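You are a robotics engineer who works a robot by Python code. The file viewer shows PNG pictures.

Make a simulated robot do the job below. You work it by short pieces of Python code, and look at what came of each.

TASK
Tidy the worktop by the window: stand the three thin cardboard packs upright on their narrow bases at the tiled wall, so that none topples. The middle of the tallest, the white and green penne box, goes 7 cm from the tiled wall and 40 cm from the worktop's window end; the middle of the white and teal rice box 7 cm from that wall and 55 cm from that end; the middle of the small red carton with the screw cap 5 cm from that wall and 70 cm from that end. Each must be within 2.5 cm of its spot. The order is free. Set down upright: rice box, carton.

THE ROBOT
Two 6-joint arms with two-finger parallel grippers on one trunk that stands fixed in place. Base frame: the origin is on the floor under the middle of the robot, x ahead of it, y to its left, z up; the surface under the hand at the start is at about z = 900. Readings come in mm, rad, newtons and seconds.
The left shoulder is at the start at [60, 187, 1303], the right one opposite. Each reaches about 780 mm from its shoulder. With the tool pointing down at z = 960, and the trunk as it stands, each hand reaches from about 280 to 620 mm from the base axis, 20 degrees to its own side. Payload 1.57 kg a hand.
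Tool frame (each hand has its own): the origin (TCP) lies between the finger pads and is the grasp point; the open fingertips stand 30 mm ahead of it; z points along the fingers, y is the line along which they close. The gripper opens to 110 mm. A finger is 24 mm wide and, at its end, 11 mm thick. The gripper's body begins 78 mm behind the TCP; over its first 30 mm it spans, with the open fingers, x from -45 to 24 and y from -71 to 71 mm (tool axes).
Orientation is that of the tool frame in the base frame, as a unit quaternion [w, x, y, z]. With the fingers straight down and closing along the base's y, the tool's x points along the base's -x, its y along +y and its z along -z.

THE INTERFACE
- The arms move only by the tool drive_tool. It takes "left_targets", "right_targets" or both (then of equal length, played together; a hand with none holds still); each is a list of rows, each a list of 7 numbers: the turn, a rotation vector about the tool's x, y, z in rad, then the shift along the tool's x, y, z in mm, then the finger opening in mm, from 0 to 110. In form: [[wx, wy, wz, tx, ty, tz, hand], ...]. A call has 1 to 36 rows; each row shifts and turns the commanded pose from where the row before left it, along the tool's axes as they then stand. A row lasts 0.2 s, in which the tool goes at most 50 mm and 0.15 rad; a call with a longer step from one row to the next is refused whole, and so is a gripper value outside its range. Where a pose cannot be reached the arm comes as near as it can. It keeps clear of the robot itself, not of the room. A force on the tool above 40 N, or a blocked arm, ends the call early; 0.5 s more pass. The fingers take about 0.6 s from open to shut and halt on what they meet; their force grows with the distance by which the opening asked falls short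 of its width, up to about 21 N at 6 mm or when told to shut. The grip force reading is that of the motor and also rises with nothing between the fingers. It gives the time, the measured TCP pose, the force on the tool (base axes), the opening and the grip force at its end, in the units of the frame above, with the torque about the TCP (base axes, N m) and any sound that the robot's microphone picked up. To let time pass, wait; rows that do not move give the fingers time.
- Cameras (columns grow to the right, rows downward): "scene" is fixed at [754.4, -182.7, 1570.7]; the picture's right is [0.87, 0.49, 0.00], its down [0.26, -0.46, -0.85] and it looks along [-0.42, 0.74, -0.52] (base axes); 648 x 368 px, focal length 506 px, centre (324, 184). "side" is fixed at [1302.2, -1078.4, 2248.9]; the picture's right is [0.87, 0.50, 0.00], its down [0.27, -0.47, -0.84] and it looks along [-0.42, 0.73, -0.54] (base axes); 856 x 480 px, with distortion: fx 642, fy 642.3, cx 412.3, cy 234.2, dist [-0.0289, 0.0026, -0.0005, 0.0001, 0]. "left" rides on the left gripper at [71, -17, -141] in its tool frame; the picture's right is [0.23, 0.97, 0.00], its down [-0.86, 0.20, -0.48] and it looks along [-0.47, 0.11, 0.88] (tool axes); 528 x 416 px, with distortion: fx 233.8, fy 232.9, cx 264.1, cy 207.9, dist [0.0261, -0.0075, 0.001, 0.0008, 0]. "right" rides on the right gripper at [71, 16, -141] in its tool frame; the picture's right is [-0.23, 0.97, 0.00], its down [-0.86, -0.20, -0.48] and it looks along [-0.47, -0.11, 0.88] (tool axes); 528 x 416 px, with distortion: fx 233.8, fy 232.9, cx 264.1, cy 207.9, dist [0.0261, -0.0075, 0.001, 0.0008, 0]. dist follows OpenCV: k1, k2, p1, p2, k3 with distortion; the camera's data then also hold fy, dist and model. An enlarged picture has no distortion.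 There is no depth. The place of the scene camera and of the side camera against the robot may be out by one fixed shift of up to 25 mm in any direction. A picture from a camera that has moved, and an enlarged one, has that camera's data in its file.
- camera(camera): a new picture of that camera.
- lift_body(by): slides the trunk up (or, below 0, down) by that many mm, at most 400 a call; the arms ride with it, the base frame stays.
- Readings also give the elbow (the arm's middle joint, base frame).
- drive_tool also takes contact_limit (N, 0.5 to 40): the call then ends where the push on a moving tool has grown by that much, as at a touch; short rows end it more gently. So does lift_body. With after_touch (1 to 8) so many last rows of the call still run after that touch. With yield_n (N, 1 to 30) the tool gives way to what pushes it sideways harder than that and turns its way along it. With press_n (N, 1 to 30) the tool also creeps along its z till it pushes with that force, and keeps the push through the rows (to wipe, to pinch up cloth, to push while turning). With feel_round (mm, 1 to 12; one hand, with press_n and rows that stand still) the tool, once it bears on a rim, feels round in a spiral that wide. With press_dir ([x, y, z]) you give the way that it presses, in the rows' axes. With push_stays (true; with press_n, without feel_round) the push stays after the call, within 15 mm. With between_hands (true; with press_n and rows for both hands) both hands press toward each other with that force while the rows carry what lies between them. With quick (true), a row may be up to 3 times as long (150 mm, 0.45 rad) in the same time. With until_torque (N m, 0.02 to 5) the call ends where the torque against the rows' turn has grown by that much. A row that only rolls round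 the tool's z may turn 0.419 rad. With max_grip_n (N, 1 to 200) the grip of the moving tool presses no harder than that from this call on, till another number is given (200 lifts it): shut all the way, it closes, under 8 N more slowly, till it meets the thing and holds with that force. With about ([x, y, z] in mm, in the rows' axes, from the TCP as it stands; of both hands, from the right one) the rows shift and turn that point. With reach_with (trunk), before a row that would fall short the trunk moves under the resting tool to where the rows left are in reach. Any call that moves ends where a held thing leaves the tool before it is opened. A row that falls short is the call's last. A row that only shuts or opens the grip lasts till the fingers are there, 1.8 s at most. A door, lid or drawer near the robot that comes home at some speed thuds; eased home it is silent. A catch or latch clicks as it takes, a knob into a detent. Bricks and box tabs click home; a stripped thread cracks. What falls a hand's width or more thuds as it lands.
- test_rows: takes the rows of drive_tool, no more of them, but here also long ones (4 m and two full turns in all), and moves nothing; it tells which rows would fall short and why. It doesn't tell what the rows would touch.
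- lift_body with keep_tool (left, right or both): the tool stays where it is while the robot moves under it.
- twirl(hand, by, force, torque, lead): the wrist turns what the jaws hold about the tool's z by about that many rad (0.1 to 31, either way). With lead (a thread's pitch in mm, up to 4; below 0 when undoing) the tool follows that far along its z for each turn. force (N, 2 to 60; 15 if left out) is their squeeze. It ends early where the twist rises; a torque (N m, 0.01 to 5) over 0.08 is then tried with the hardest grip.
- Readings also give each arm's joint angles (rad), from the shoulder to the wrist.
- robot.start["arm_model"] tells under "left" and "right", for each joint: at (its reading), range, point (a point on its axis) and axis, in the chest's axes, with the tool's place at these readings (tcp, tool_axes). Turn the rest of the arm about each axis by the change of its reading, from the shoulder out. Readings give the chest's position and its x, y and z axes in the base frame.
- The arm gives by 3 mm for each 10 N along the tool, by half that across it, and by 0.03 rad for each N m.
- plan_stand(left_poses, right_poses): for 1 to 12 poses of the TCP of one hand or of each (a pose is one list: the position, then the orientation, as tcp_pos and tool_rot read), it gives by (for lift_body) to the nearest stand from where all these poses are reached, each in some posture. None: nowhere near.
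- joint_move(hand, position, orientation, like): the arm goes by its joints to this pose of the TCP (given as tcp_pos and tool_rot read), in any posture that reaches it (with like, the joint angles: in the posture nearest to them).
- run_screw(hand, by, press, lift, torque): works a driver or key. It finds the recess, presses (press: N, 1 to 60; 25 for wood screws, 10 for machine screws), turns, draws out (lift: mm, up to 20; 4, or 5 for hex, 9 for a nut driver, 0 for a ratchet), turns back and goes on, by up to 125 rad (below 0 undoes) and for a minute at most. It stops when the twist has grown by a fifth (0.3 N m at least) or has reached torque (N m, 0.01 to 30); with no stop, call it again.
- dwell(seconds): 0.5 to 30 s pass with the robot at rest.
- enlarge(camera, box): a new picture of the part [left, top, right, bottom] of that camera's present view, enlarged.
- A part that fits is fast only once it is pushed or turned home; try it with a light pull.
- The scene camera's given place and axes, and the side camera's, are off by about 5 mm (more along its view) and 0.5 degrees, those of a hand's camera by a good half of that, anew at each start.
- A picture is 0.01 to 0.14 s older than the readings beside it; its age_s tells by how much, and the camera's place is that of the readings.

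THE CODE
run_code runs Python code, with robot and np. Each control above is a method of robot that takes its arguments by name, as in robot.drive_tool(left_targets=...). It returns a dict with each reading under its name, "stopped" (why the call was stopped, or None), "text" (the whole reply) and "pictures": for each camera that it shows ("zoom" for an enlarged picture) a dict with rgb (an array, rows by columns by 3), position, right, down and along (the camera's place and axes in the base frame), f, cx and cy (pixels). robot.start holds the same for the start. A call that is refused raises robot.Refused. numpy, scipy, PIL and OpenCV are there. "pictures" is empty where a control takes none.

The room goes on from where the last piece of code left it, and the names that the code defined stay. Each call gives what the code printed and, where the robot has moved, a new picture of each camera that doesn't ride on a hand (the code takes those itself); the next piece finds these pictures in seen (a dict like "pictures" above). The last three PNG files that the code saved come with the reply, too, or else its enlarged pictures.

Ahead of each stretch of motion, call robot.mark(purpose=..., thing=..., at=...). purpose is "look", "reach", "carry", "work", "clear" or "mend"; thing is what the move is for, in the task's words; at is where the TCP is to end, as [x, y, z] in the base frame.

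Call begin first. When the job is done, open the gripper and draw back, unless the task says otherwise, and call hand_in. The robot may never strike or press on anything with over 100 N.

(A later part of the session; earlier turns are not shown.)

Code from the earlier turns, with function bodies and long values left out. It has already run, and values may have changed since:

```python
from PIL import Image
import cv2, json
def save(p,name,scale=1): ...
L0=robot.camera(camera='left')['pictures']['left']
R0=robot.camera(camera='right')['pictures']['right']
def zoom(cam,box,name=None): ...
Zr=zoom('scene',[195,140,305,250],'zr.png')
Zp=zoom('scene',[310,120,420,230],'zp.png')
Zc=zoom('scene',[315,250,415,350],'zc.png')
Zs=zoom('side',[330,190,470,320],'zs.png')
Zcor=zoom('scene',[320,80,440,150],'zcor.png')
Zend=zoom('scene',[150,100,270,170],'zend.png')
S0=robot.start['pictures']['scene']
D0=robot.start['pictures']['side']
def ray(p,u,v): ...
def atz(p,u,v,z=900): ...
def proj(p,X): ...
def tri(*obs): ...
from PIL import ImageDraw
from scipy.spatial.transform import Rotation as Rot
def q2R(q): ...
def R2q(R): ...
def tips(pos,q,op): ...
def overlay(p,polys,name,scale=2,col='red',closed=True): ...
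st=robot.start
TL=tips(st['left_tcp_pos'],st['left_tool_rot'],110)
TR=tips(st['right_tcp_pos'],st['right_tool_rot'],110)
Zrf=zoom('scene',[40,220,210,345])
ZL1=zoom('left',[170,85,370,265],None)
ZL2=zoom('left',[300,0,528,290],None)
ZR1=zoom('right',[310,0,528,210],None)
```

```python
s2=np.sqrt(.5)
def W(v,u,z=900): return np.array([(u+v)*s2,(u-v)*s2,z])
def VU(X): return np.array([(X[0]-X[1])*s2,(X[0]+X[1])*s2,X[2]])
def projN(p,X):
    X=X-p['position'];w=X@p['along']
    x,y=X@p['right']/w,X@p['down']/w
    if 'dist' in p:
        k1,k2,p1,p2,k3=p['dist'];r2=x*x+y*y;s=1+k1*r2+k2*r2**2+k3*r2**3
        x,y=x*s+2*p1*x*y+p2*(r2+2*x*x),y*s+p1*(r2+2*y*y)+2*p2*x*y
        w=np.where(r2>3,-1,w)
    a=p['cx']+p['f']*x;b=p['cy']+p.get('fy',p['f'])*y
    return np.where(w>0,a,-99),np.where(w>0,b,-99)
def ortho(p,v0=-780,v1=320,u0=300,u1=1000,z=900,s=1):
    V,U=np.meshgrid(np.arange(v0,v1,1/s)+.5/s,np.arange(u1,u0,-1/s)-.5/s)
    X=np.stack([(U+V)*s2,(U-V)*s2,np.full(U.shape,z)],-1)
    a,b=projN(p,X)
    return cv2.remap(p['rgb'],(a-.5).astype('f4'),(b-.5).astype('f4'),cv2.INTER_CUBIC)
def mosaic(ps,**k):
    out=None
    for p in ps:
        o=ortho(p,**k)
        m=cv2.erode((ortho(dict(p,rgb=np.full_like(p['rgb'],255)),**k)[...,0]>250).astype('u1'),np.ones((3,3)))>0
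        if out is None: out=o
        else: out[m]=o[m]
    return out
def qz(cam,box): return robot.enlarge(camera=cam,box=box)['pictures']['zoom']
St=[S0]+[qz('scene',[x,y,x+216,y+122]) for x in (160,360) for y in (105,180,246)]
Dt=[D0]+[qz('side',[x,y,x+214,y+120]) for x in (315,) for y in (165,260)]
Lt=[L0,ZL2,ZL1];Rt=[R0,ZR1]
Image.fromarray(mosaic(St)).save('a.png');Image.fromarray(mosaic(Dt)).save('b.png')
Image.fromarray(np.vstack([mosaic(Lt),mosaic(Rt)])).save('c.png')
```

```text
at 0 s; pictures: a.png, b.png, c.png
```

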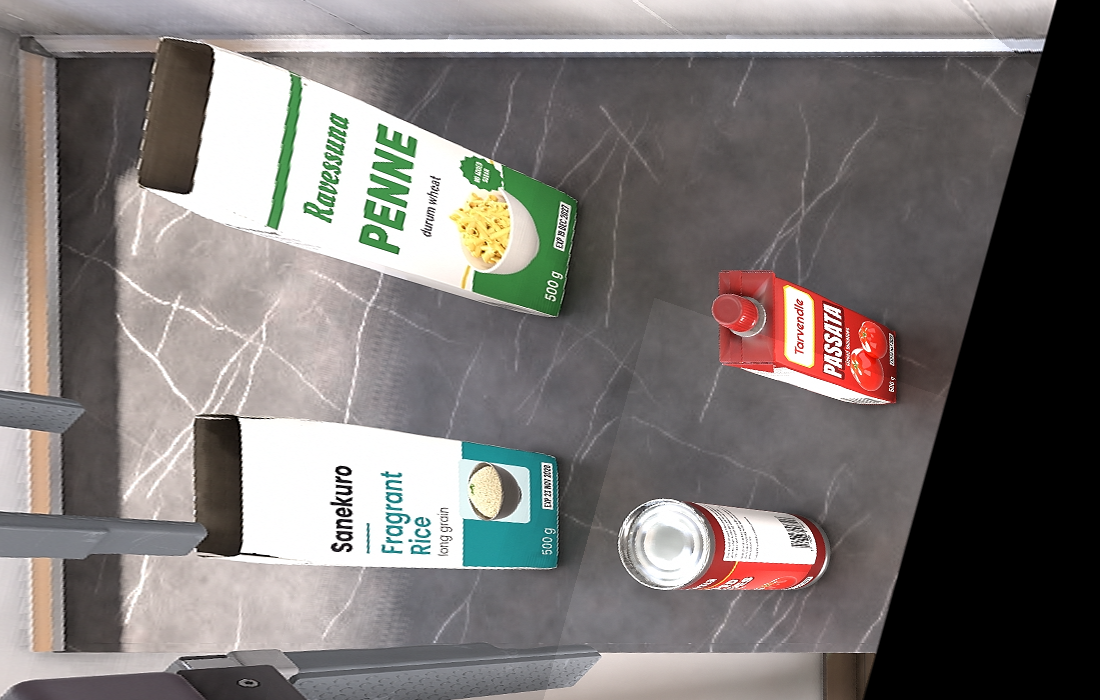

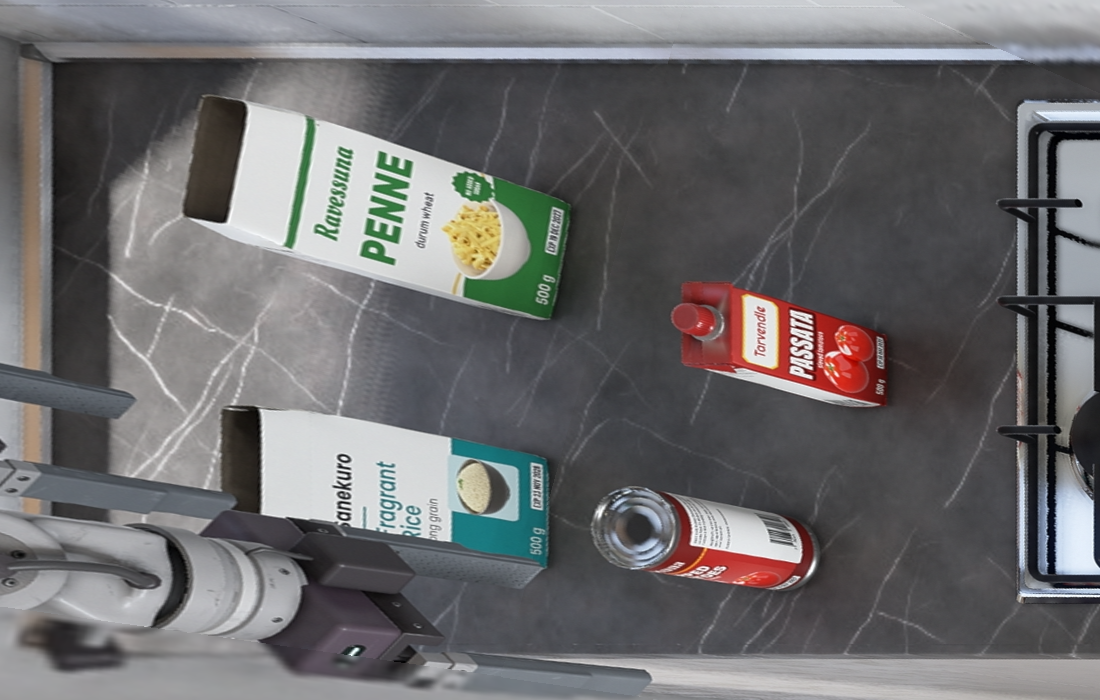

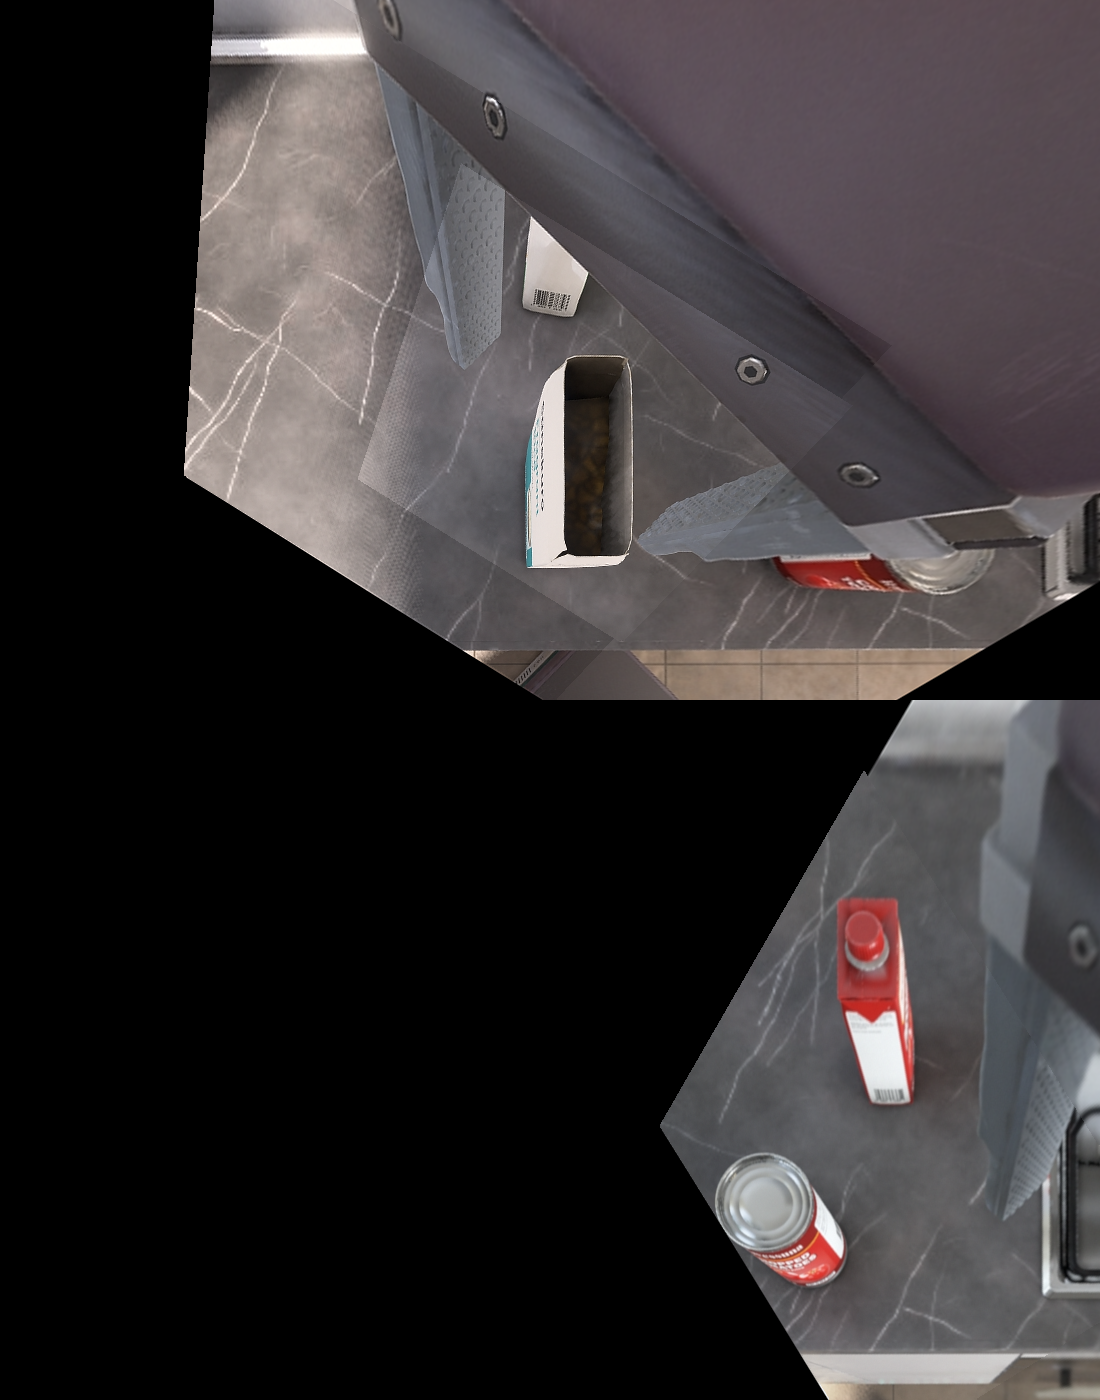

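```python
from scipy.optimize import least_squares
O={k:mosaic(t) for k,t in dict(S=St,D=Dt,L=Lt,R=Rt).items()}
def hp(im):
    g=np.log(cv2.cvtColor(im,cv2.COLOR_RGB2GRAY).astype('f4')+10)
    return np.clip(cv2.GaussianBlur(g,(0,0),1.3)-cv2.GaussianBlur(g,(0,0),5),-.05,.12)
H={k:hp(o) for k,o in O.items()}
def match(a,pa,b,guess,r=22,sr=8):
    x,y=pa;T=H[a][y-r:y+r,x-r:x+r];gx,gy=guess
    I=H[b][gy-r-sr:gy+r+sr,gx-r-sr:gx+r+sr]
    m=cv2.matchTemplate(I,T,cv2.TM_CCOEFF_NORMED)
    m2=cv2.resize(m,None,fx=5,fy=5,interpolation=cv2.INTER_CUBIC)
    j,i=np.unravel_index(m2.argmax(),m2.shape)
    return (gx-sr+(i+.5)/5-.5,gy-sr+(j+.5)/5-.5),m2.max()
offs=dict(S=(9,-3),L=(23,-1),R=(28,-1))
cands=[((363,308),'L'),((243,343),'SL'),((258,350),'SL'),((335,385),'SL'),((220,325),'SL'),((165,306),'S'),((693,415),'SR'),((791,218),'SR'),((770,245),'SR'),((878,609),'LR'),((615,140),'S'),((780,620),'SLR'),((605,425),'S'),((150,460),'S'),((980,90),'S'),((860,135),'SR'),((358,330),'SL')]
M=[]
for pd,cs in cands:
    m={'D':pd}
    for c in cs:
        q,sc=match('D',pd,c,(pd[0]+offs[c][0],pd[1]+offs[c][1]))
        print(pd,c,np.array(q)-pd,round(float(sc),2))
        if sc>.55: m[c]=q
    if len(m)>1:M.append(m)
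```

```text
(363, 308) L [23.2 -1.6] 0.9
(243, 343) S [ 8.2 -1.6] 0.98
(243, 343) L [24.4 -0.6] 1.0
(258, 350) S [ 8.2 -1.8] 0.98
(258, 350) L [24.4 -0.8] 1.0
(335, 385) S [ 8.6 -1.6] 0.95
(335, 385) L [23.2 -1.6] 0.96
(220, 325) S [ 8.2 -1.6] 0.99
(220, 325) L [24.4 -0.6] 1.01
(165, 306) S [ 7.6 -1.8] 0.99
(693, 415) S [ 9.  -2.4] 0.99
(693, 415) R [28.4 -0.8] 0.99
(791, 218) S [ 7.6 -4.4] 1.01
(791, 218) R [26.4  0.4] 0.89
(770, 245) S [ 7.6 -3.8] 1.0
(770, 245) R [26.6  0.6] 0.86
(878, 609) L [23.4 -3.8] 0.64
(878, 609) R [26.4 -3.8] 1.0
(615, 140) S [ 6.4 -4.8] 1.0
(780, 620) S [10.6 -0.8] 1.0
(780, 620) L [22.8 -3.4] 1.0
(780, 620) R [28.4 -4.4] 0.78
(605, 425) S [ 8.6 -1.6] 0.94
(150, 460) S [ 9.6 -0.4] 0.72
(980, 90) S [ 7.6 -7. ] 1.0
(860, 135) S [ 7.4 -5.6] 1.0
(860, 135) R [25.4  0.2] 0.99
(358, 330) S [ 7.8 -2.6] 0.93
(358, 330) L [23.2 -1.8] 0.86
at 0 s; pictures: none, as the robot has not moved
```

```python
base=dict(S=S0,D=D0,L=L0,R=R0)
def adj(p,d):
    Rm=Rot.from_rotvec(d[3:6]).as_matrix();q=dict(p)
    q['position']=np.array(p['position'])+d[:3]
    for k in('right','down','along'):q[k]=Rm@p[k]
    return q
obs=[]
for i,m in enumerate(M):
    for c,(x,y) in m.items():
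        obs.append((i,c,proj(base[c],W(-780+x,1000-y))))
# fingertip corners (2x pictures). tips(): index 0 = y- finger; corners: (x+,in),(x-,in),(x-,out),(x+,out)
F=[('S',Zend,TL[0][2],(716,617)),('S',Zend,TL[0][3],(814,645)),('S',Zend,TL[0][0],(850,625)),('S',Zend,TL[1][1],(1111,359)),('S',Zend,TL[1][0],(1207,385)),('S',Zend,TL[1][3],(1237,365)),
('S',Zrf,TR[0][2],(368,616)),('S',Zrf,TR[0][3],(464,671)),('S',Zrf,TR[0][0],(520,629)),('S',Zrf,TR[1][1],(911,195)),('S',Zrf,TR[1][0],(1005,235)),('S',Zrf,TR[1][3],(1038,206)),
('D',Zs,TR[0][2],(220,679)),('D',Zs,TR[0][3],(272,699)),('D',Zs,TR[0][0],(288,685)),('D',Zs,TR[1][1],(411,516)),('D',Zs,TR[1][0],(462,534)),('D',Zs,TL[0][2],(441,197)),('D',Zs,TL[0][3],(482,209)),('D',Zs,TL[1][1],(583,85)),('D',Zs,TL[1][0],(623,96))]
def res(x):
    d={c:x[6*i:6*i+6] for i,c in enumerate('SDLR')};z=x[24];sh=x[25:28];P=x[28:].reshape(-1,2);r=[]
    for i,c,uv in obs:
        p=adj(base[c],d[c]);r+=list((proj(p,W(*P[i],z))-uv)/.35)
    for c,p,X,uv in F:
        q=adj(p,d[c]);r+=list((proj(q,X)-np.array(uv)/2)/p['f']*np.linalg.norm(X-q['position'])/1.5)
    for c in 'SD': r+=list((d[c][:3]-sh)/6)+list(d[c][3:]/.009)
    for c in 'LR': r+=list(d[c][:3]/3)+list(d[c][3:]/.006)
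    r+=list(sh/15)+[(z-900)/8]
    return np.array(r)
x0=np.r_[np.zeros(24),900,0,0,0,np.array([[-780+m['D'][0],1000-m['D'][1]] for m in M]).ravel()]
sol=least_squares(res,x0,x_scale='jac');x=sol.x
CAL={c:x[6*i:6*i+6] for i,c in enumerate('SDLR')}
for c in CAL:print(c,CAL[c][:3],np.degrees(CAL[c][3:]).round(2).tolist())
cov=np.linalg.inv(sol.jac.T@sol.jac)
print('z',x[24],np.sqrt(cov[24,24]),'cost',sol.cost,len(sol.fun),np.abs(sol.fun).max())
ZT=x[24]
cS=lambda p:adj(p,CAL['S']);cD=lambda p:adj(p,CAL['D']);cL=lambda p:adj(p,CAL['L']);cR=lambda p:adj(p,CAL['R'])
g=lambda p,u,v,z=None:VU(atz(p,u,v,ZT if z is None else z))
print('corner inner',g(cS(Zcor),277,208),g(cS(Zcor),0,240),g(cS(Zcor),333,275),g(cS(Zcor),420,367))
print('end',g(cS(Zend),163,227),g(cS(Zend),647,167),g(cS(Zend),165,360))
print('wall strip', g(cS(Zp),640,342),g(cS(Zp),430,90), g(cS(S0),581,367))
print('rice',g(cS(Zr),246,332),g(cS(Zr),417,303), g(cL(ZL1),206,30))
print('penne',g(cS(Zp),237,339),g(cS(Zp),410,329),g(cS(Zp),226,298),g(cL(ZL1),392,331),g(cL(ZL1),332,349))
print('carton',g(cS(Zc),262,346),g(cS(Zc),410,313),g(cS(Zc),235,285),g(cR(ZR1),290,298),g(cR(ZR1),321,262))
```

```text
S [  7.4   1.1 -10.7] [-0.09, 0.25, 0.01]
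D [ 8.1 -0.6 -8.8] [0.01, -0.17, 0.07]
L [ 2.3 -0.9 -2.4] [0.08, 0.04, -0.1]
R [-1.1  1.7  1.4] [0.18, 0.28, 0.02]
z 899.6473657680367 1.948304024663322 cost 5.999564790622552 162 0.8262345771941788
corner inner [-699.9  937.5  899.6] [-702.   766.9  899.6] [-604.9  936.7  899.6] [-487.2  941.   899.6]
end [-697.7  352.   899.6] [-699.2  620.6  899.6] [-546.8  348.4  899.6]
wall strip [-130.4  938.4  899.6] [-504.8  943.5  899.6] [268.5 934.4 899.6]
rice [-209.1  434.8  899.6] [-209.7  545.   899.6] [-251.3  433.6  899.6]
penne [-206.2  682.7  899.6] [-185.6  797.6  899.6] [-254.4  689.4  899.6] [-254.9  691.7  899.6] [-206.2  681.8  899.6]
carton [127.  597.3 899.6] [127.1 668.  899.6] [ 89.7 596.2 899.6] [126.3 599.  899.6] [ 86.4 597.3 899.6]
at 0 s; pictures: none, as the robot has not moved
```

```python
Zch=zoom('side',[110,170,350,350]);save(Zch,'a.png',1.8)
Zh=zoom('scene',[165,0,295,110]);save(Zh,'b.png',2)
Zh2=zoom('side',[295,120,385,230]);save(Zh2,'c.png',1.8)
for u_ in (550,600,650):
    out=[]
    for px in[(420,135),(570,372),(420,75),(585,268),(640,479)]:
        o,d=ray(cD(D0),*px);o=VU(o);d=VU(d);out.append(o+d*(u_-o[1])/d[1])
    print(np.array(out))
print(g(cS(Zend),162,218))
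```

```text
side [110, 170, 350, 350] {'position': array([ 1302.2, -1078.4,  2248.9]), 'right': array([0.9, 0.5, 0. ]), 'down': array([ 0.3, -0.5, -0.8]), 'along': array([-0.4,  0.7, -0.5]), 'f': 1696.9, 'cx': 912.8, 'cy': 170.5, 'age_s': 0.092, 'rgb': (479, 856, 3)}
scene [165, 0, 295, 110] {'position': array([ 754.4, -182.7, 1570.7]), 'right': array([0.9, 0.5, 0. ]), 'down': array([ 0.3, -0.5, -0.9]), 'along': array([-0.4,  0.7, -0.5]), 'f': 1691.2, 'cx': 638.5, 'cy': 615.6, 'age_s': 0.082, 'rgb': (368, 648, 3)}
side [295, 120, 385, 230] {'position': array([ 1302.2, -1078.4,  2248.9]), 'right': array([0.9, 0.5, 0. ]), 'down': array([ 0.3, -0.5, -0.8]), 'along': array([-0.4,  0.7, -0.5]), 'f': 2791.2, 'cx': 742.8, 'cy': 497.1, 'age_s': 0.092, 'rgb': (479, 856, 3)}
[[ 341.   550.  1621.1]
 [1117.8  550.  1593.4]
 [ 336.2  550.  1765. ]
 [1108.   550.  1766.1]
 [1299.1  550.  1591.9]]
[[ 166.5  600.  1541. ]
 [1043.8  600.  1509.8]
 [ 161.1  600.  1703.5]
 [1032.7  600.  1704.8]
 [1248.6  600.  1508.1]]
[[  -8.   650.  1460.9]
 [ 969.8  650.  1426.1]
 [ -14.   650.  1642. ]
 [ 957.5  650.  1643.4]
 [1198.   650.  1424.2]]
[-709.1  351.8  899.6]
at 0 s; pictures: a.png, b.png, c.png
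```

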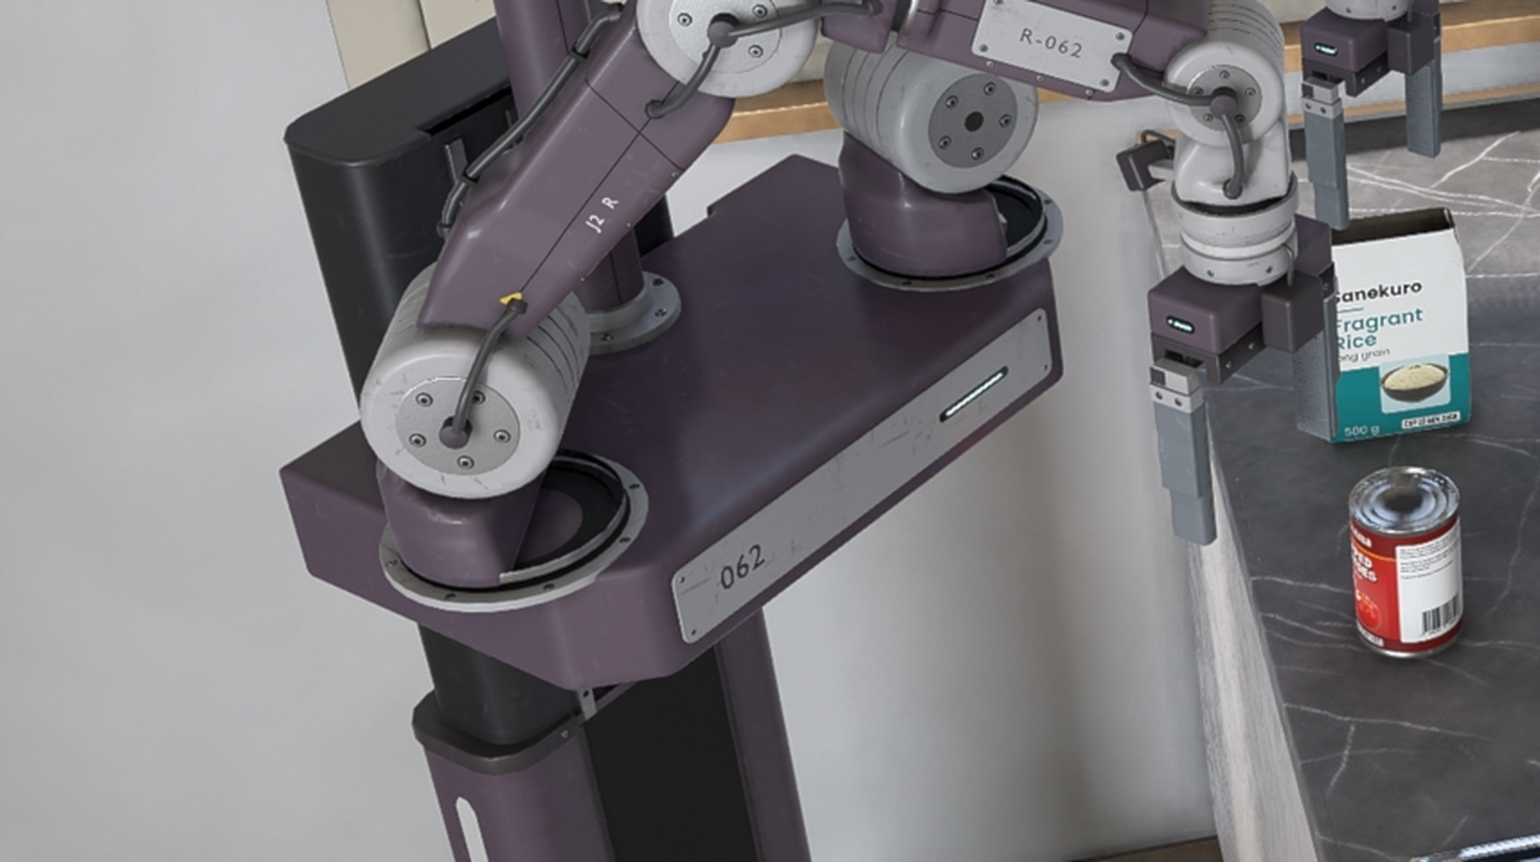

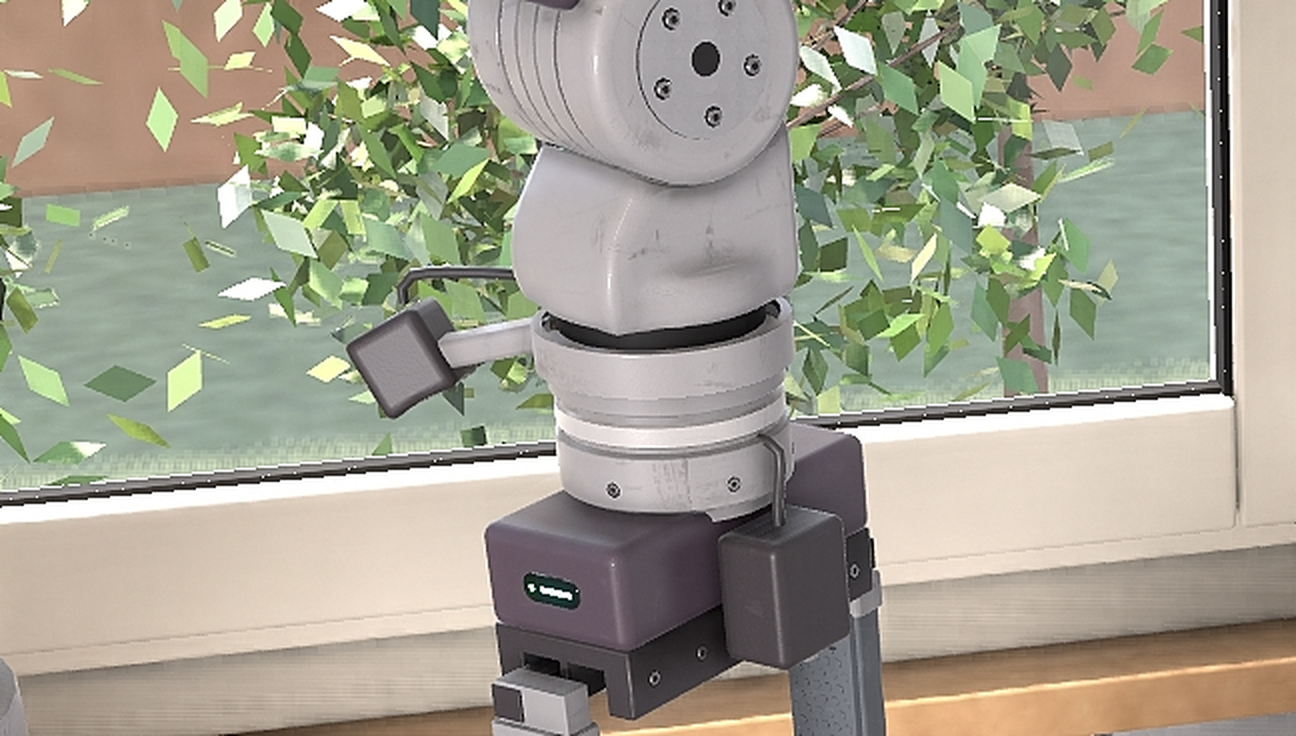

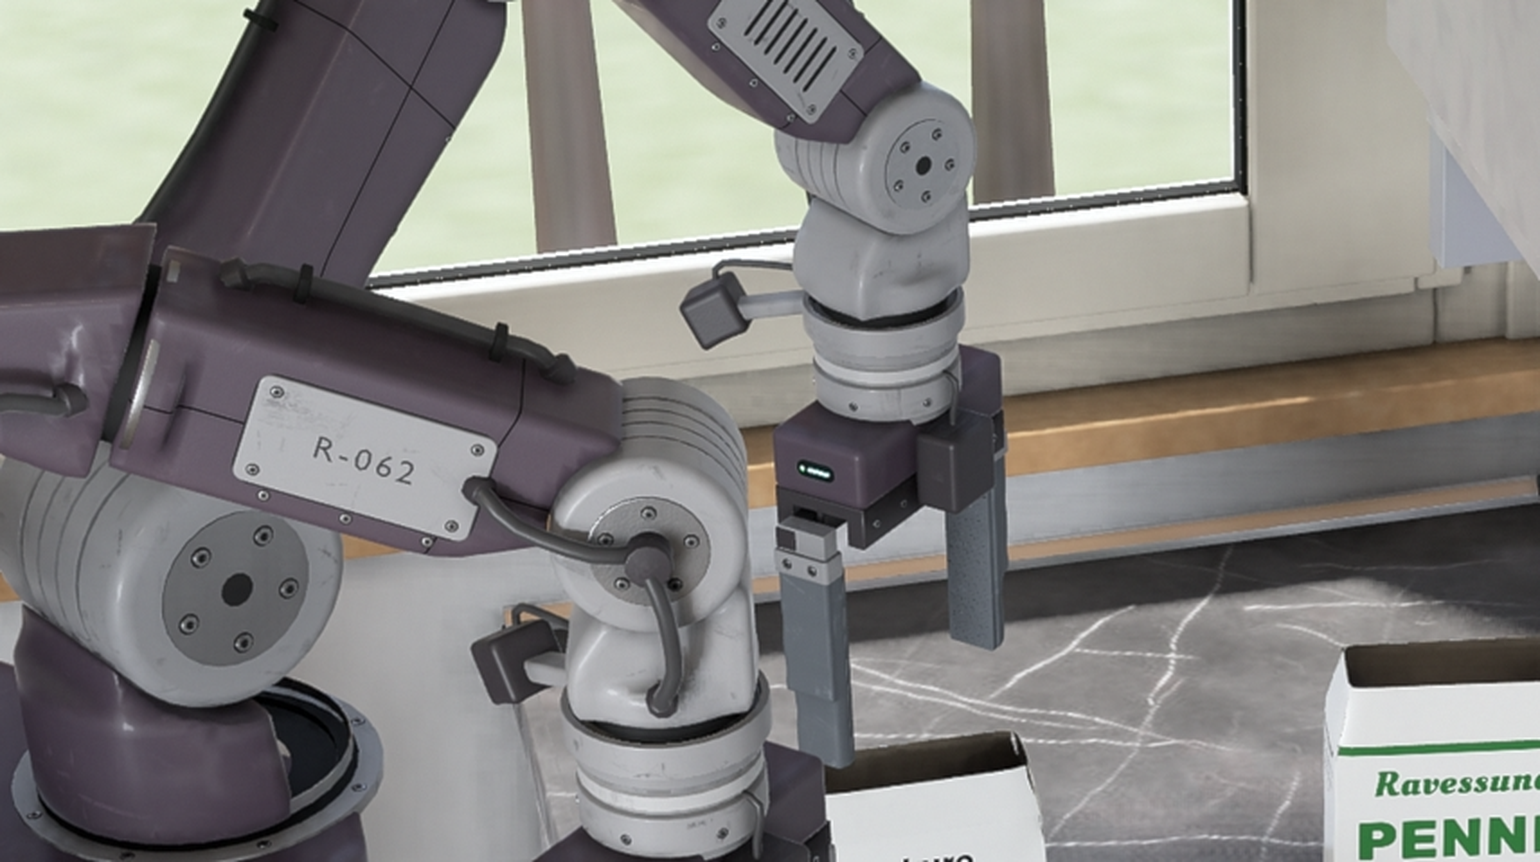

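```python
def T(*o):
    X,e=tri(*o);return VU(X),e
print('rice top far back',T((cS(Zr),384,46),(cL(ZL1),312,309),(cD(Zs),322,87)))
print('rice top far front',T((cS(Zr),391,68),(cL(ZL1),248,341),(cD(Zs),327,102)))
print('rice top near front',T((cS(Zr),219,93),(cL(ZL1),93,135)))
print('rice top near back',T((cS(Zr),216,68),(cL(ZL1),170,89)))
print('carton top near front',T((cS(Zc),261,149),(cR(ZR1),373,336),(cD(Zs),476,341)))
print('carton top near back',T((cS(Zc),234,80),(cR(ZR1),419,290),(cD(Zs),466,314)))
print('carton top far front',T((cS(Zc),428,114),(cR(ZR1),429,384),(cD(Zs),561,330)))
print('carton top far back',T((cS(Zc),393,49),(cR(ZR1),478,342),(cD(Zs),548,301)))
print('cap',T((cS(Zc),331,71),(cR(ZR1),441,345),(cD(Zs),513,309)))
def onplane(p,u,v,P0,n):
    o,d=ray(p,u,v);o=VU(o);d=VU(d);n=np.array(n,float);return o+d*((np.array(P0)-o)@n)/(d@n)
n=[0.984,-0.176,0];P0=[-206.2,682.7,900]
for nm,px,off in[('green line L',(239,123),0),('green line R',(423,114),0),('shoulder L',(240,118),0),('top front L',(247,78),-6),('top front R',(418,68),-6),('top back L',(239,51),-43),('top back R',(404,42),-43),('shoulder back L',(227,96),-49)]:
    print(nm,onplane(cS(Zp),*px,np.array(P0)+off*np.array(n),n))
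print('penne top',T((cS(Zp),247,78),(cD(Zs),480,65)),T((cS(Zp),404,42),(cD(Zs),584,41)))
print('rice shoulder',onplane(cS(Zr),220,117,[-209,0,0],[1,0,0]),onplane(cS(Zr),400,95,[-209,0,0],[1,0,0]))
print('can top',T((cS(S0),244.6,270.6),(cR(ZR1),344,77),(cD(Zs),289,312)))
for px in[(1046,250),(1062,225)]: print('chest',g(cD(Zch),px[0]/1.8,px[1]/1.8,1203))
print(g(cD(Zch),1062/1.8,380/1.8,1100))
# wall strip
Zw=zoom('scene',[470,230,600,368]);save(Zw,'a.png',2)
ZLw=zoom('left',[440,230,528,370]);save(ZLw,'b.png',2)
Zc2=zoom('scene',[350,100,400,130]);save(Zc2,'c.png',2)
```

```text
rice top far back (array([-245.8,  540.6, 1070. ]), [0.4, 0.6, 0.8])
rice top far front (array([-215.4,  539.3, 1071. ]), [0.3, 0.7, 1.0])
rice top near front (array([-215.2,  438. , 1070.2]), [0.4, 0.4])
rice top near back (array([-247. ,  439.5, 1069.9]), [0.7, 0.7])
carton top near front (array([ 126.8,  594. , 1021.7]), [1.9, 1.2, 1.1])
carton top near back (array([  85. ,  595.4, 1020.9]), [0.1, 0.5, 0.5])
carton top far front (array([ 128.3,  668.2, 1021.3]), [0.6, 0.1, 0.5])
carton top far back (array([  85.9,  668.9, 1021.7]), [0.6, 0.6, 0.9])
cap (array([ 105.9,  632. , 1035. ]), [0.2, 0.4, 0.2])
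green line L [-206.3  682.1 1063. ]
green line R [-186.1  795.1 1063. ]
shoulder L [-206.2  682.7 1066.4]
top front L [-211.3  688.4 1090.6]
top front R [-192.7  792.3 1092. ]
top back L [-247.8  694.4 1090.8]
top back R [-229.3  797.7 1091.9]
shoulder back L [-254.8  688.9 1056.2]
penne top (array([-220.6,  691.5, 1085.5]), [0.2, 0.2]) (array([-240.3,  802.9, 1085.5]), [0.7, 0.7])
rice shoulder [-209.   436.3 1057.7] [-209.   542.8 1055.8]
can top (array([  22.4,  450.3, 1005.6]), [0.6, 0.7, 1.2])
chest [ -41.   234.7 1203. ]
chest [ -69.9  248.1 1203. ]
[ -43.  235. 1100.]
scene [470, 230, 600, 368] {'position': array([ 754.4, -182.7, 1570.7]), 'right': array([0.9, 0.5, 0. ]), 'down': array([ 0.3, -0.5, -0.9]), 'along': array([-0.4,  0.7, -0.5]), 'f': 1348.1, 'cx': -216.0, 'cy': -122.7, 'age_s': 0.082, 'rgb': (368, 648, 3)}
left [440, 230, 528, 370] {'position': array([  99.6,  506.6, 1264.7]), 'right': array([-0.2,  1. , -0. ]), 'down': array([0.9, 0.2, 0.5]), 'along': array([ 0.5,  0.1, -0.9]), 'f': 710.6, 'cx': -268.0, 'cy': -65.1, 'age_s': 0.038, 'rgb': (419, 528, 3)}
scene [350, 100, 400, 130] {'position': array([ 754.4, -182.7, 1570.7]), 'right': array([0.9, 0.5, 0. ]), 'down': array([ 0.3, -0.5, -0.9]), 'along': array([-0.4,  0.7, -0.5]), 'f': 6201.2, 'cx': -301.6, 'cy': 1030.4, 'age_s': 0.082, 'rgb': (368, 648, 3)}
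at 0 s; pictures: a.png, b.png, c.png
```

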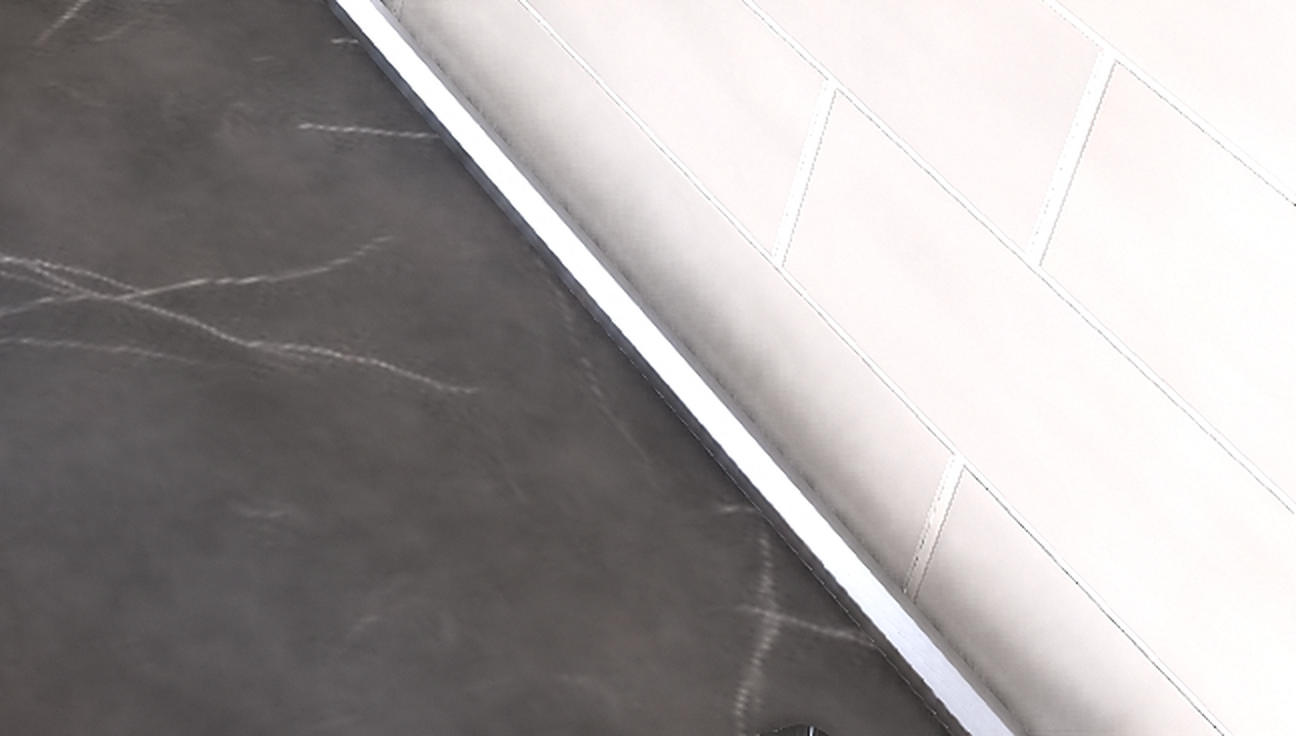

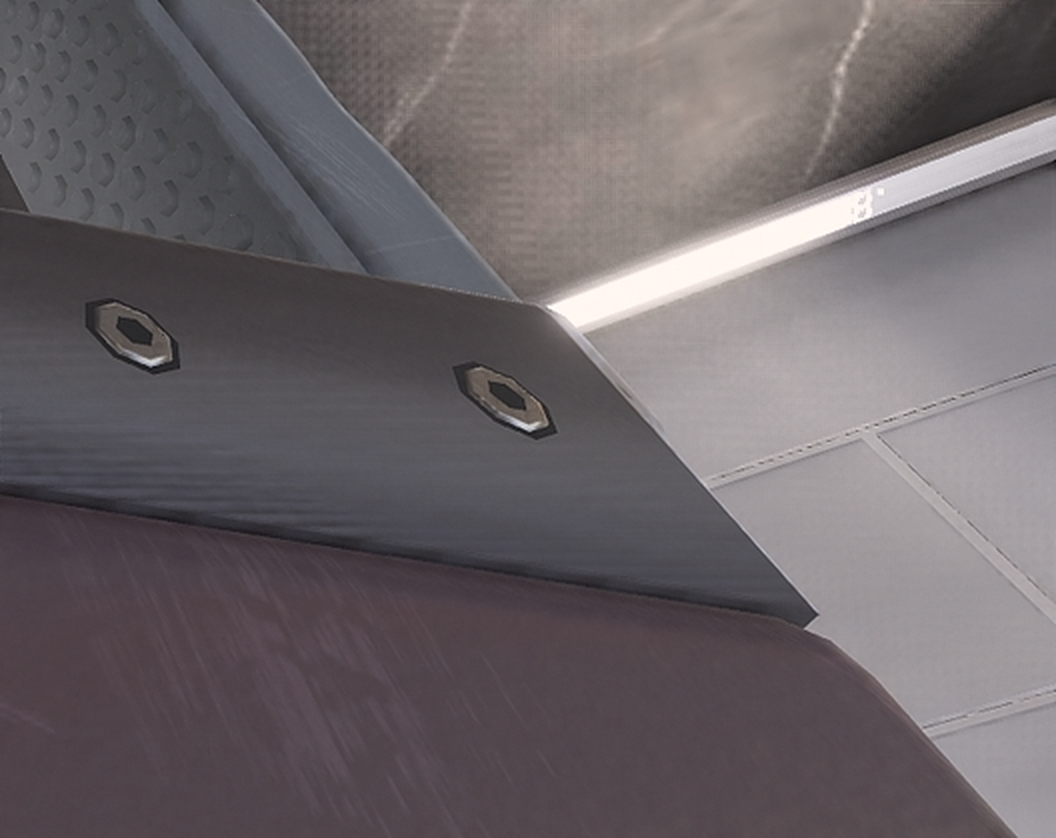

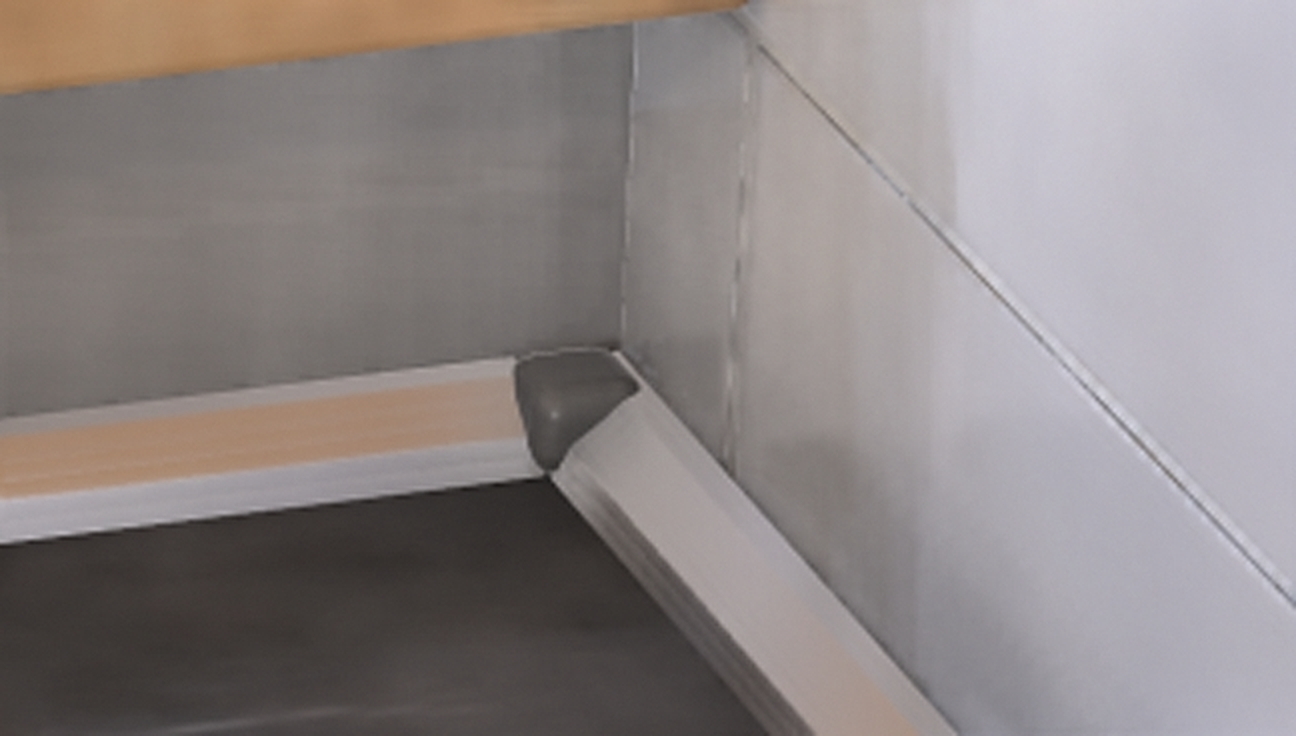

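```python
print('foot corner',g(cS(Zc2),551/2,475/2))
for h in(8,10,12,14,16): print(h,g(cS(Zc2),621/2,351/2,900+h),g(cS(Zw),1018/2,735/2,900+h),g(cS(Zw),385/2,0,900+h),g(cL(ZLw),1055/2,160/2,900+h))
print('foot',g(cS(Zw),327/2,0),g(cS(Zw),950/2,735/2),g(cL(ZLw),1055/2,98/2),g(cL(ZLw),540/2,298/2))
for uw in(945,950,955):
    print(uw,[onplane(p,a,b,[0,uw,0],[0,1,0]) for p,a,b in[(cL(ZLw),868/2,430/2),(cS(Zcor),471,265),(cS(Zw),779/2,264/2),(cS(Zw),831/2,84/2),(cS(Zw),958/2,456/2)]])
print(T((cL(ZLw),868/2,430/2),(cS(Zcor),471,265)))
Image.fromarray(mosaic([cS(p) for p in St])).save('a.png')
```

```text
foot corner [-701.4  938.   899.6]
8 [-717.9  953.2  908. ] [281.  948.7 908. ] [-84.5 954.4 908. ] [-559.1  951.8  908. ]
10 [-713.7  951.6  910. ] [282.1 947.1 910. ] [-82.2 952.8 910. ] [-557.6  948.8  910. ]
12 [-709.4  949.9  912. ] [283.3 945.4 912. ] [-79.9 951.1 912. ] [-556.1  945.9  912. ]
14 [-705.2  948.2  914. ] [284.5 943.8 914. ] [-77.6 949.4 914. ] [-554.5  942.9  914. ]
16 [-700.9  946.6  916. ] [285.7 942.1 916. ] [-75.3 947.8 916. ] [-553.  940.  916.]
foot [-100.6  938.8  899.6] [270.7 936.5 899.6] [-567.5  935.4  899.6] [-409.   938.9  899.6]
945 [array([-455.4,  945. ,  971.5]), array([-445.2,  945. ,  978.2]), array([152.1, 945. , 977. ]), array([ 150.9,  945. , 1048. ]), array([234.5, 945. , 975.2])]
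950 [array([-457. ,  950. ,  968.7]), array([-455.6,  950. ,  972.8]), array([147.3, 950. , 971.5]), array([ 146.1,  950. , 1043.2]), array([230.4, 950. , 969.7])]
955 [array([-458.7,  955. ,  965.8]), array([-466. ,  955. ,  967.3]), array([142.4, 955. , 966.1]), array([ 141.3,  955. , 1038.5]), array([226.4, 955. , 964.3])]
(array([-457.3,  950.4,  970.2]), [1.6, 1.6])
at 0 s; pictures: a.png
```

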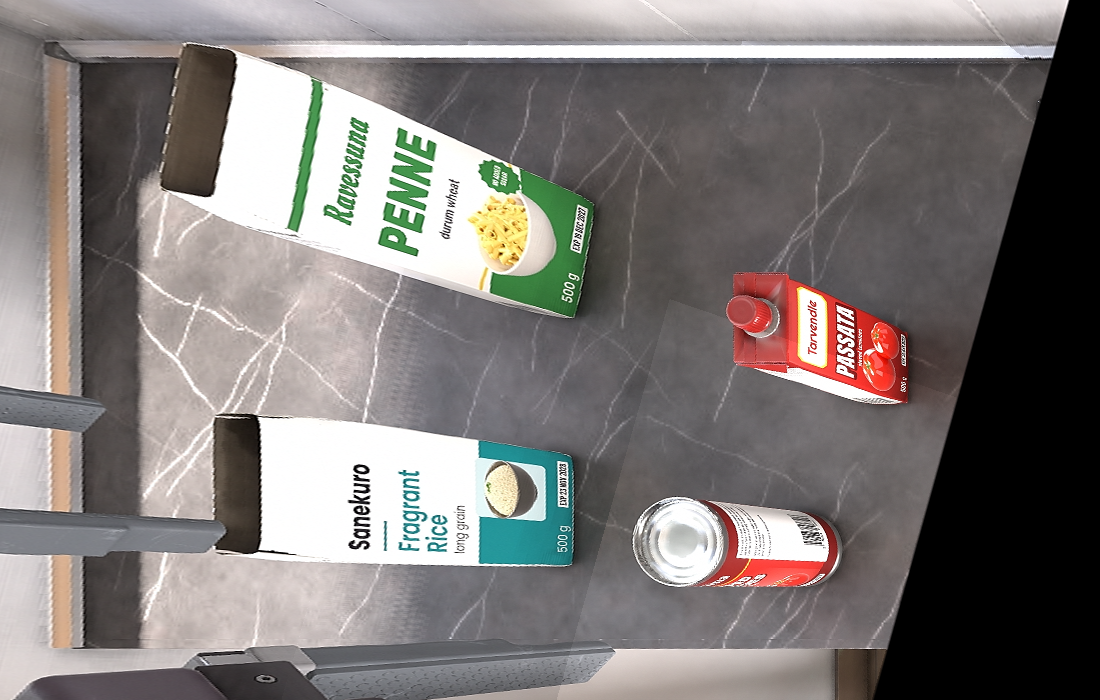

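```python
AM=robot.start['arm_model']['left']
CH0=np.array(robot.start['chest position']);CHR=np.array(robot.start['chest axes']).T
JI=[0,1,3,4,5,6];RNG=np.array(AM['range'])[JI]
def fk(q6,dz=0):
    Rr=np.eye(3);t=np.zeros(3);pts=[]
    for q,i in zip(q6,JI):
        p=np.array(AM['point'][i]);a=np.array(AM['axis'][i]);a=a/np.linalg.norm(a)
        pts.append(Rr@p+t)
        Rj=Rot.from_rotvec(a*(q-AM['at'][i])).as_matrix()
        t=t+Rr@(p-Rj@p);Rr=Rr@Rj
    c=CH0+[0,0,dz]
    return CHR@(Rr@np.array(AM['tcp'])+t)+c,CHR@Rr@np.array(AM['tool_axes']).T,[CHR@p+c for p in pts]
def ik(P,R,q0,dz=0):
    def f(q):
        p,r,_=fk(q,dz);return np.r_[p-P,300*Rot.from_matrix(R.T@r).as_rotvec()]
    lo=RNG[:,0].copy();lo[2]=.26
    s=least_squares(f,np.clip(q0,lo+1e-3,RNG[:,1]-1e-3),bounds=(lo,RNG[:,1]));return s.x,np.linalg.norm(s.fun)
def ori(yaw,pitch):
    # yaw: degrees from the wall's normal toward +v ; pitch: degrees below level
    y,p=np.radians([yaw,pitch]);h=W(np.sin(y),np.cos(y),0)
    z=h*np.cos(p)+[0,0,-np.sin(p)];x=-h*np.sin(p)+[0,0,-np.cos(p)]
    return np.c_[x,np.cross(z,x),z]
Q0=np.array(robot.start['left_joint angles'])[JI]
print(fk(Q0)[0],robot.start['left_tcp_pos'],np.abs(ori(45,90)-q2R(robot.start['left_tool_rot'])).max())
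def boxpts(lo,hi,st=5):
    ax=[np.linspace(a,b,max(2,int((b-a)/st)+1)) for a,b in zip(lo,hi)]
    G=np.stack(np.meshgrid(*ax),-1).reshape(-1,3)
    return G[(np.isclose(G,lo)|np.isclose(G,hi)).any(1)]
camR=np.array([[.23,.97,0],[-.86,.2,-.48],[-.47,.11,.88]]).T
def handpts(op):
    d={}
    d['fing']=np.vstack([boxpts([-12,op/2,-78],[12,op/2+16,30]),boxpts([-12,-op/2-16,-78],[12,-op/2,30])])
    d['body']=np.vstack([boxpts([-24,-64,-125],[24,64,-78]),boxpts([-45,-18,-125],[-24,18,-82])])
    a=np.linspace(0,2*np.pi,30)
    d['wrist']=np.array([[r*np.cos(t),r*np.sin(t),z] for z in range(-280,-124,6) for r in[37 if z>-175 else 46] for t in a])
    d['cam']=boxpts([-20,-12,-27],[20,12,0],4)@camR.T+[71,-17,-141]
    return d
OBJ=dict(rice=[-230.3,489.5,0,42,111,170],penne=[-220.3,744.5,10.2,50,117,190],carton=[106.5,632,0,42,73,135],can=[22.4,450,0,76,76,108])
def objR(o):
    y=np.radians(o[2]);return np.c_[W(np.cos(y),-np.sin(y),0),W(np.sin(y),np.cos(y),0),[0,0,1]]
def sd(X,o):
    l=np.abs((X-W(o[0],o[1],900+o[5]/2))@objR(o))-np.array(o[3:])/2
    return np.linalg.norm(np.maximum(l,0),axis=1)+np.minimum(l.max(1),0)
def clear(P,R,op,q=None,dz=0,skip=()):
    out={};parts={k:v@R.T+P for k,v in handpts(op).items()}
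    for n,o in OBJ.items():
        if n in skip: continue
        ds={k:sd(X,o).min() for k,X in parts.items()}
        if q is not None:
            J=fk(q,dz)[2];ds['fore']=sd(np.linspace(J[2],J[4],20),o).min()-48;ds['upper']=sd(np.linspace(J[1],J[2],20),o).min()-55
        k=min(ds,key=ds.get)
        if ds[k]<60: out[n]=(k,round(float(ds[k])))
    return out
def gp(o,off,h,pitch):
    y=np.radians(o[2]);return W(o[0]-off*np.sin(y),o[1]-off*np.cos(y),900+h),ori(o[2],pitch)
def show(nm,PR,dz,op=80,q0=None,skip=()):
    best=None
    for j4 in ([0,1.5,-1.5] if q0 is None else [None]):
        q,e=ik(*PR,np.array([1,.7,1.5,j4,.6,-j4]) if q0 is None else q0,dz)
        c=e+(5 if q[4]<0 else 0)
        if best is None or c<best[2]:best=(q,e,c)
    q,e,_=best;J=fk(q,dz)[2]
    print(nm,dz,np.round(q,2).tolist(),'err',round(e,1),'d',round(np.linalg.norm(J[4]-J[1])),clear(*PR,op,q,dz,skip));return q
TG=dict(penne=[-311,874,0],rice=[-161,876,0],carton=[-11,896,0])
for dz in(-100,-150,-200):
    show('penne pick',gp(OBJ['penne'],4,142,29),dz);show('penne place',gp(TG['penne'],4,142,29),dz,skip=['penne'])
for dz in(-200,-240,-270,-300):
    show('rice pick',gp(OBJ['rice'],3,128,38),dz);show('rice place',gp(TG['rice'],3,128,38),dz,skip=['penne','rice'])
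    show('carton pick',gp(OBJ['carton'],2,80,30),dz);show('carton place',gp(TG['carton'],2,80,30),dz,skip=['penne','rice','carton'])
PQ=lambda PR:[float(a) for a in list(PR[0])+R2q(PR[1])]
for nm,ps in dict(penne=[gp(OBJ['penne'],4,142,29),gp(TG['penne'],4,142,29)],rice=[gp(OBJ['rice'],3,128,38),gp(TG['rice'],3,128,38)],carton=[gp(OBJ['carton'],2,80,30),gp(TG['carton'],2,80,30)]).items():
    print(nm,robot.plan_stand(left_poses=[PQ(p) for p in ps])['text'])
P=np.array(st['left_tcp_pos']);R=q2R(st['left_tool_rot'])
im=Image.fromarray(Zh['rgb']).resize((1296,736),Image.LANCZOS);d=ImageDraw.Draw(im)
for k,X in handpts(110).items():
    a,b=projN(cS(Zh),X@R.T+P)
    for i,j in zip(a,b): d.ellipse([2*i-.8,2*j-.8,2*i+.8,2*j+.8],fill='red')
im.save('a.png')
```

```text
[ 171.2  520.7 1125.3] [171.0, 522.9, 1123.6] 0.001999998000002
penne pick -100 [1.23, 0.87, 1.75, 2.21, 0.69, -2.67] err 0.0 d 396 {'rice': ('cam', 9), 'penne': ('body', 7)}
penne place -100 [1.22, 1.36, 0.61, 1.23, 0.4, -1.42] err 0.0 d 532 {}
penne pick -150 [1.23, 0.74, 1.76, 2.08, 0.62, -2.5] err 0.0 d 394 {'rice': ('cam', 9), 'penne': ('body', 7)}
penne place -150 [1.22, 1.25, 0.65, 1.07, 0.43, -1.25] err 0.0 d 530 {}
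penne pick -200 [1.23, 0.62, 1.74, 1.89, 0.57, -2.27] err 0.0 d 398 {'rice': ('cam', 9), 'penne': ('body', 7)}
penne place -200 [1.22, 1.19, 0.59, 0.86, 0.5, -1.02] err 0.0 d 533 {'rice': ('fore', 51)}
rice pick -200 [1.66, 0.05, 2.57, 1.73, 0.66, -2.42] err 15.7 d 219 {'rice': ('body', 11)}
rice place -200 [0.92, 1.03, 0.86, 0.31, 0.37, -0.37] err 0.0 d 516 {}
carton pick -200 [0.11, 0.59, 2.16, -2.25, 0.77, 2.79] err 0.0 d 313 {'carton': ('fing', 19), 'can': ('body', 26)}
carton place -200 [0.63, 1.16, 0.88, -1.18, 0.14, 1.25] err 0.0 d 514 {}
rice pick -240 [1.65, -0.12, 2.57, 1.56, 0.64, -2.19] err 1.4 d 219 {'rice': ('body', 11)}
rice place -240 [0.92, 1.0, 0.76, 0.23, 0.5, -0.29] err 0.0 d 524 {}
carton pick -240 [0.11, 0.47, 2.15, -2.13, 0.69, 2.63] err 0.0 d 316 {'carton': ('fing', 19), 'can': ('body', 26)}
carton place -240 [0.63, 1.09, 0.87, -0.76, 0.19, 0.82] err 0.0 d 516 {}
rice pick -270 [1.65, -0.21, 2.5, 1.37, 0.66, -1.95] err 0.0 d 234 {'rice': ('body', 11)}
rice place -270 [0.92, 1.0, 0.63, 0.19, 0.61, -0.24] err 0.0 d 531 {}
carton pick -270 [0.11, 0.39, 2.13, -2.01, 0.64, 2.48] err 0.0 d 321 {'carton': ('fing', 19), 'can': ('body', 26)}
carton place -270 [0.63, 1.05, 0.83, -0.55, 0.26, 0.61] err 0.0 d 519 {}
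rice pick -300 [1.65, -0.27, 2.42, 1.2, 0.7, -1.72] err 0.0 d 254 {'rice': ('body', 11)}
rice place -300 [0.92, 1.07, 0.38, 0.15, 0.8, -0.19] err 0.0 d 540 {}
carton pick -300 [0.11, 0.31, 2.09, -1.86, 0.6, 2.3] err 0.0 d 328 {'carton': ('fing', 19), 'can': ('body', 26)}
carton place -300 [0.63, 1.03, 0.76, -0.41, 0.34, 0.47] err 0.0 d 524 {'can': ('upper', 49)}
penne by: None
rice by: None
carton by: None
at 0 s; pictures: scene, side, a.png
```

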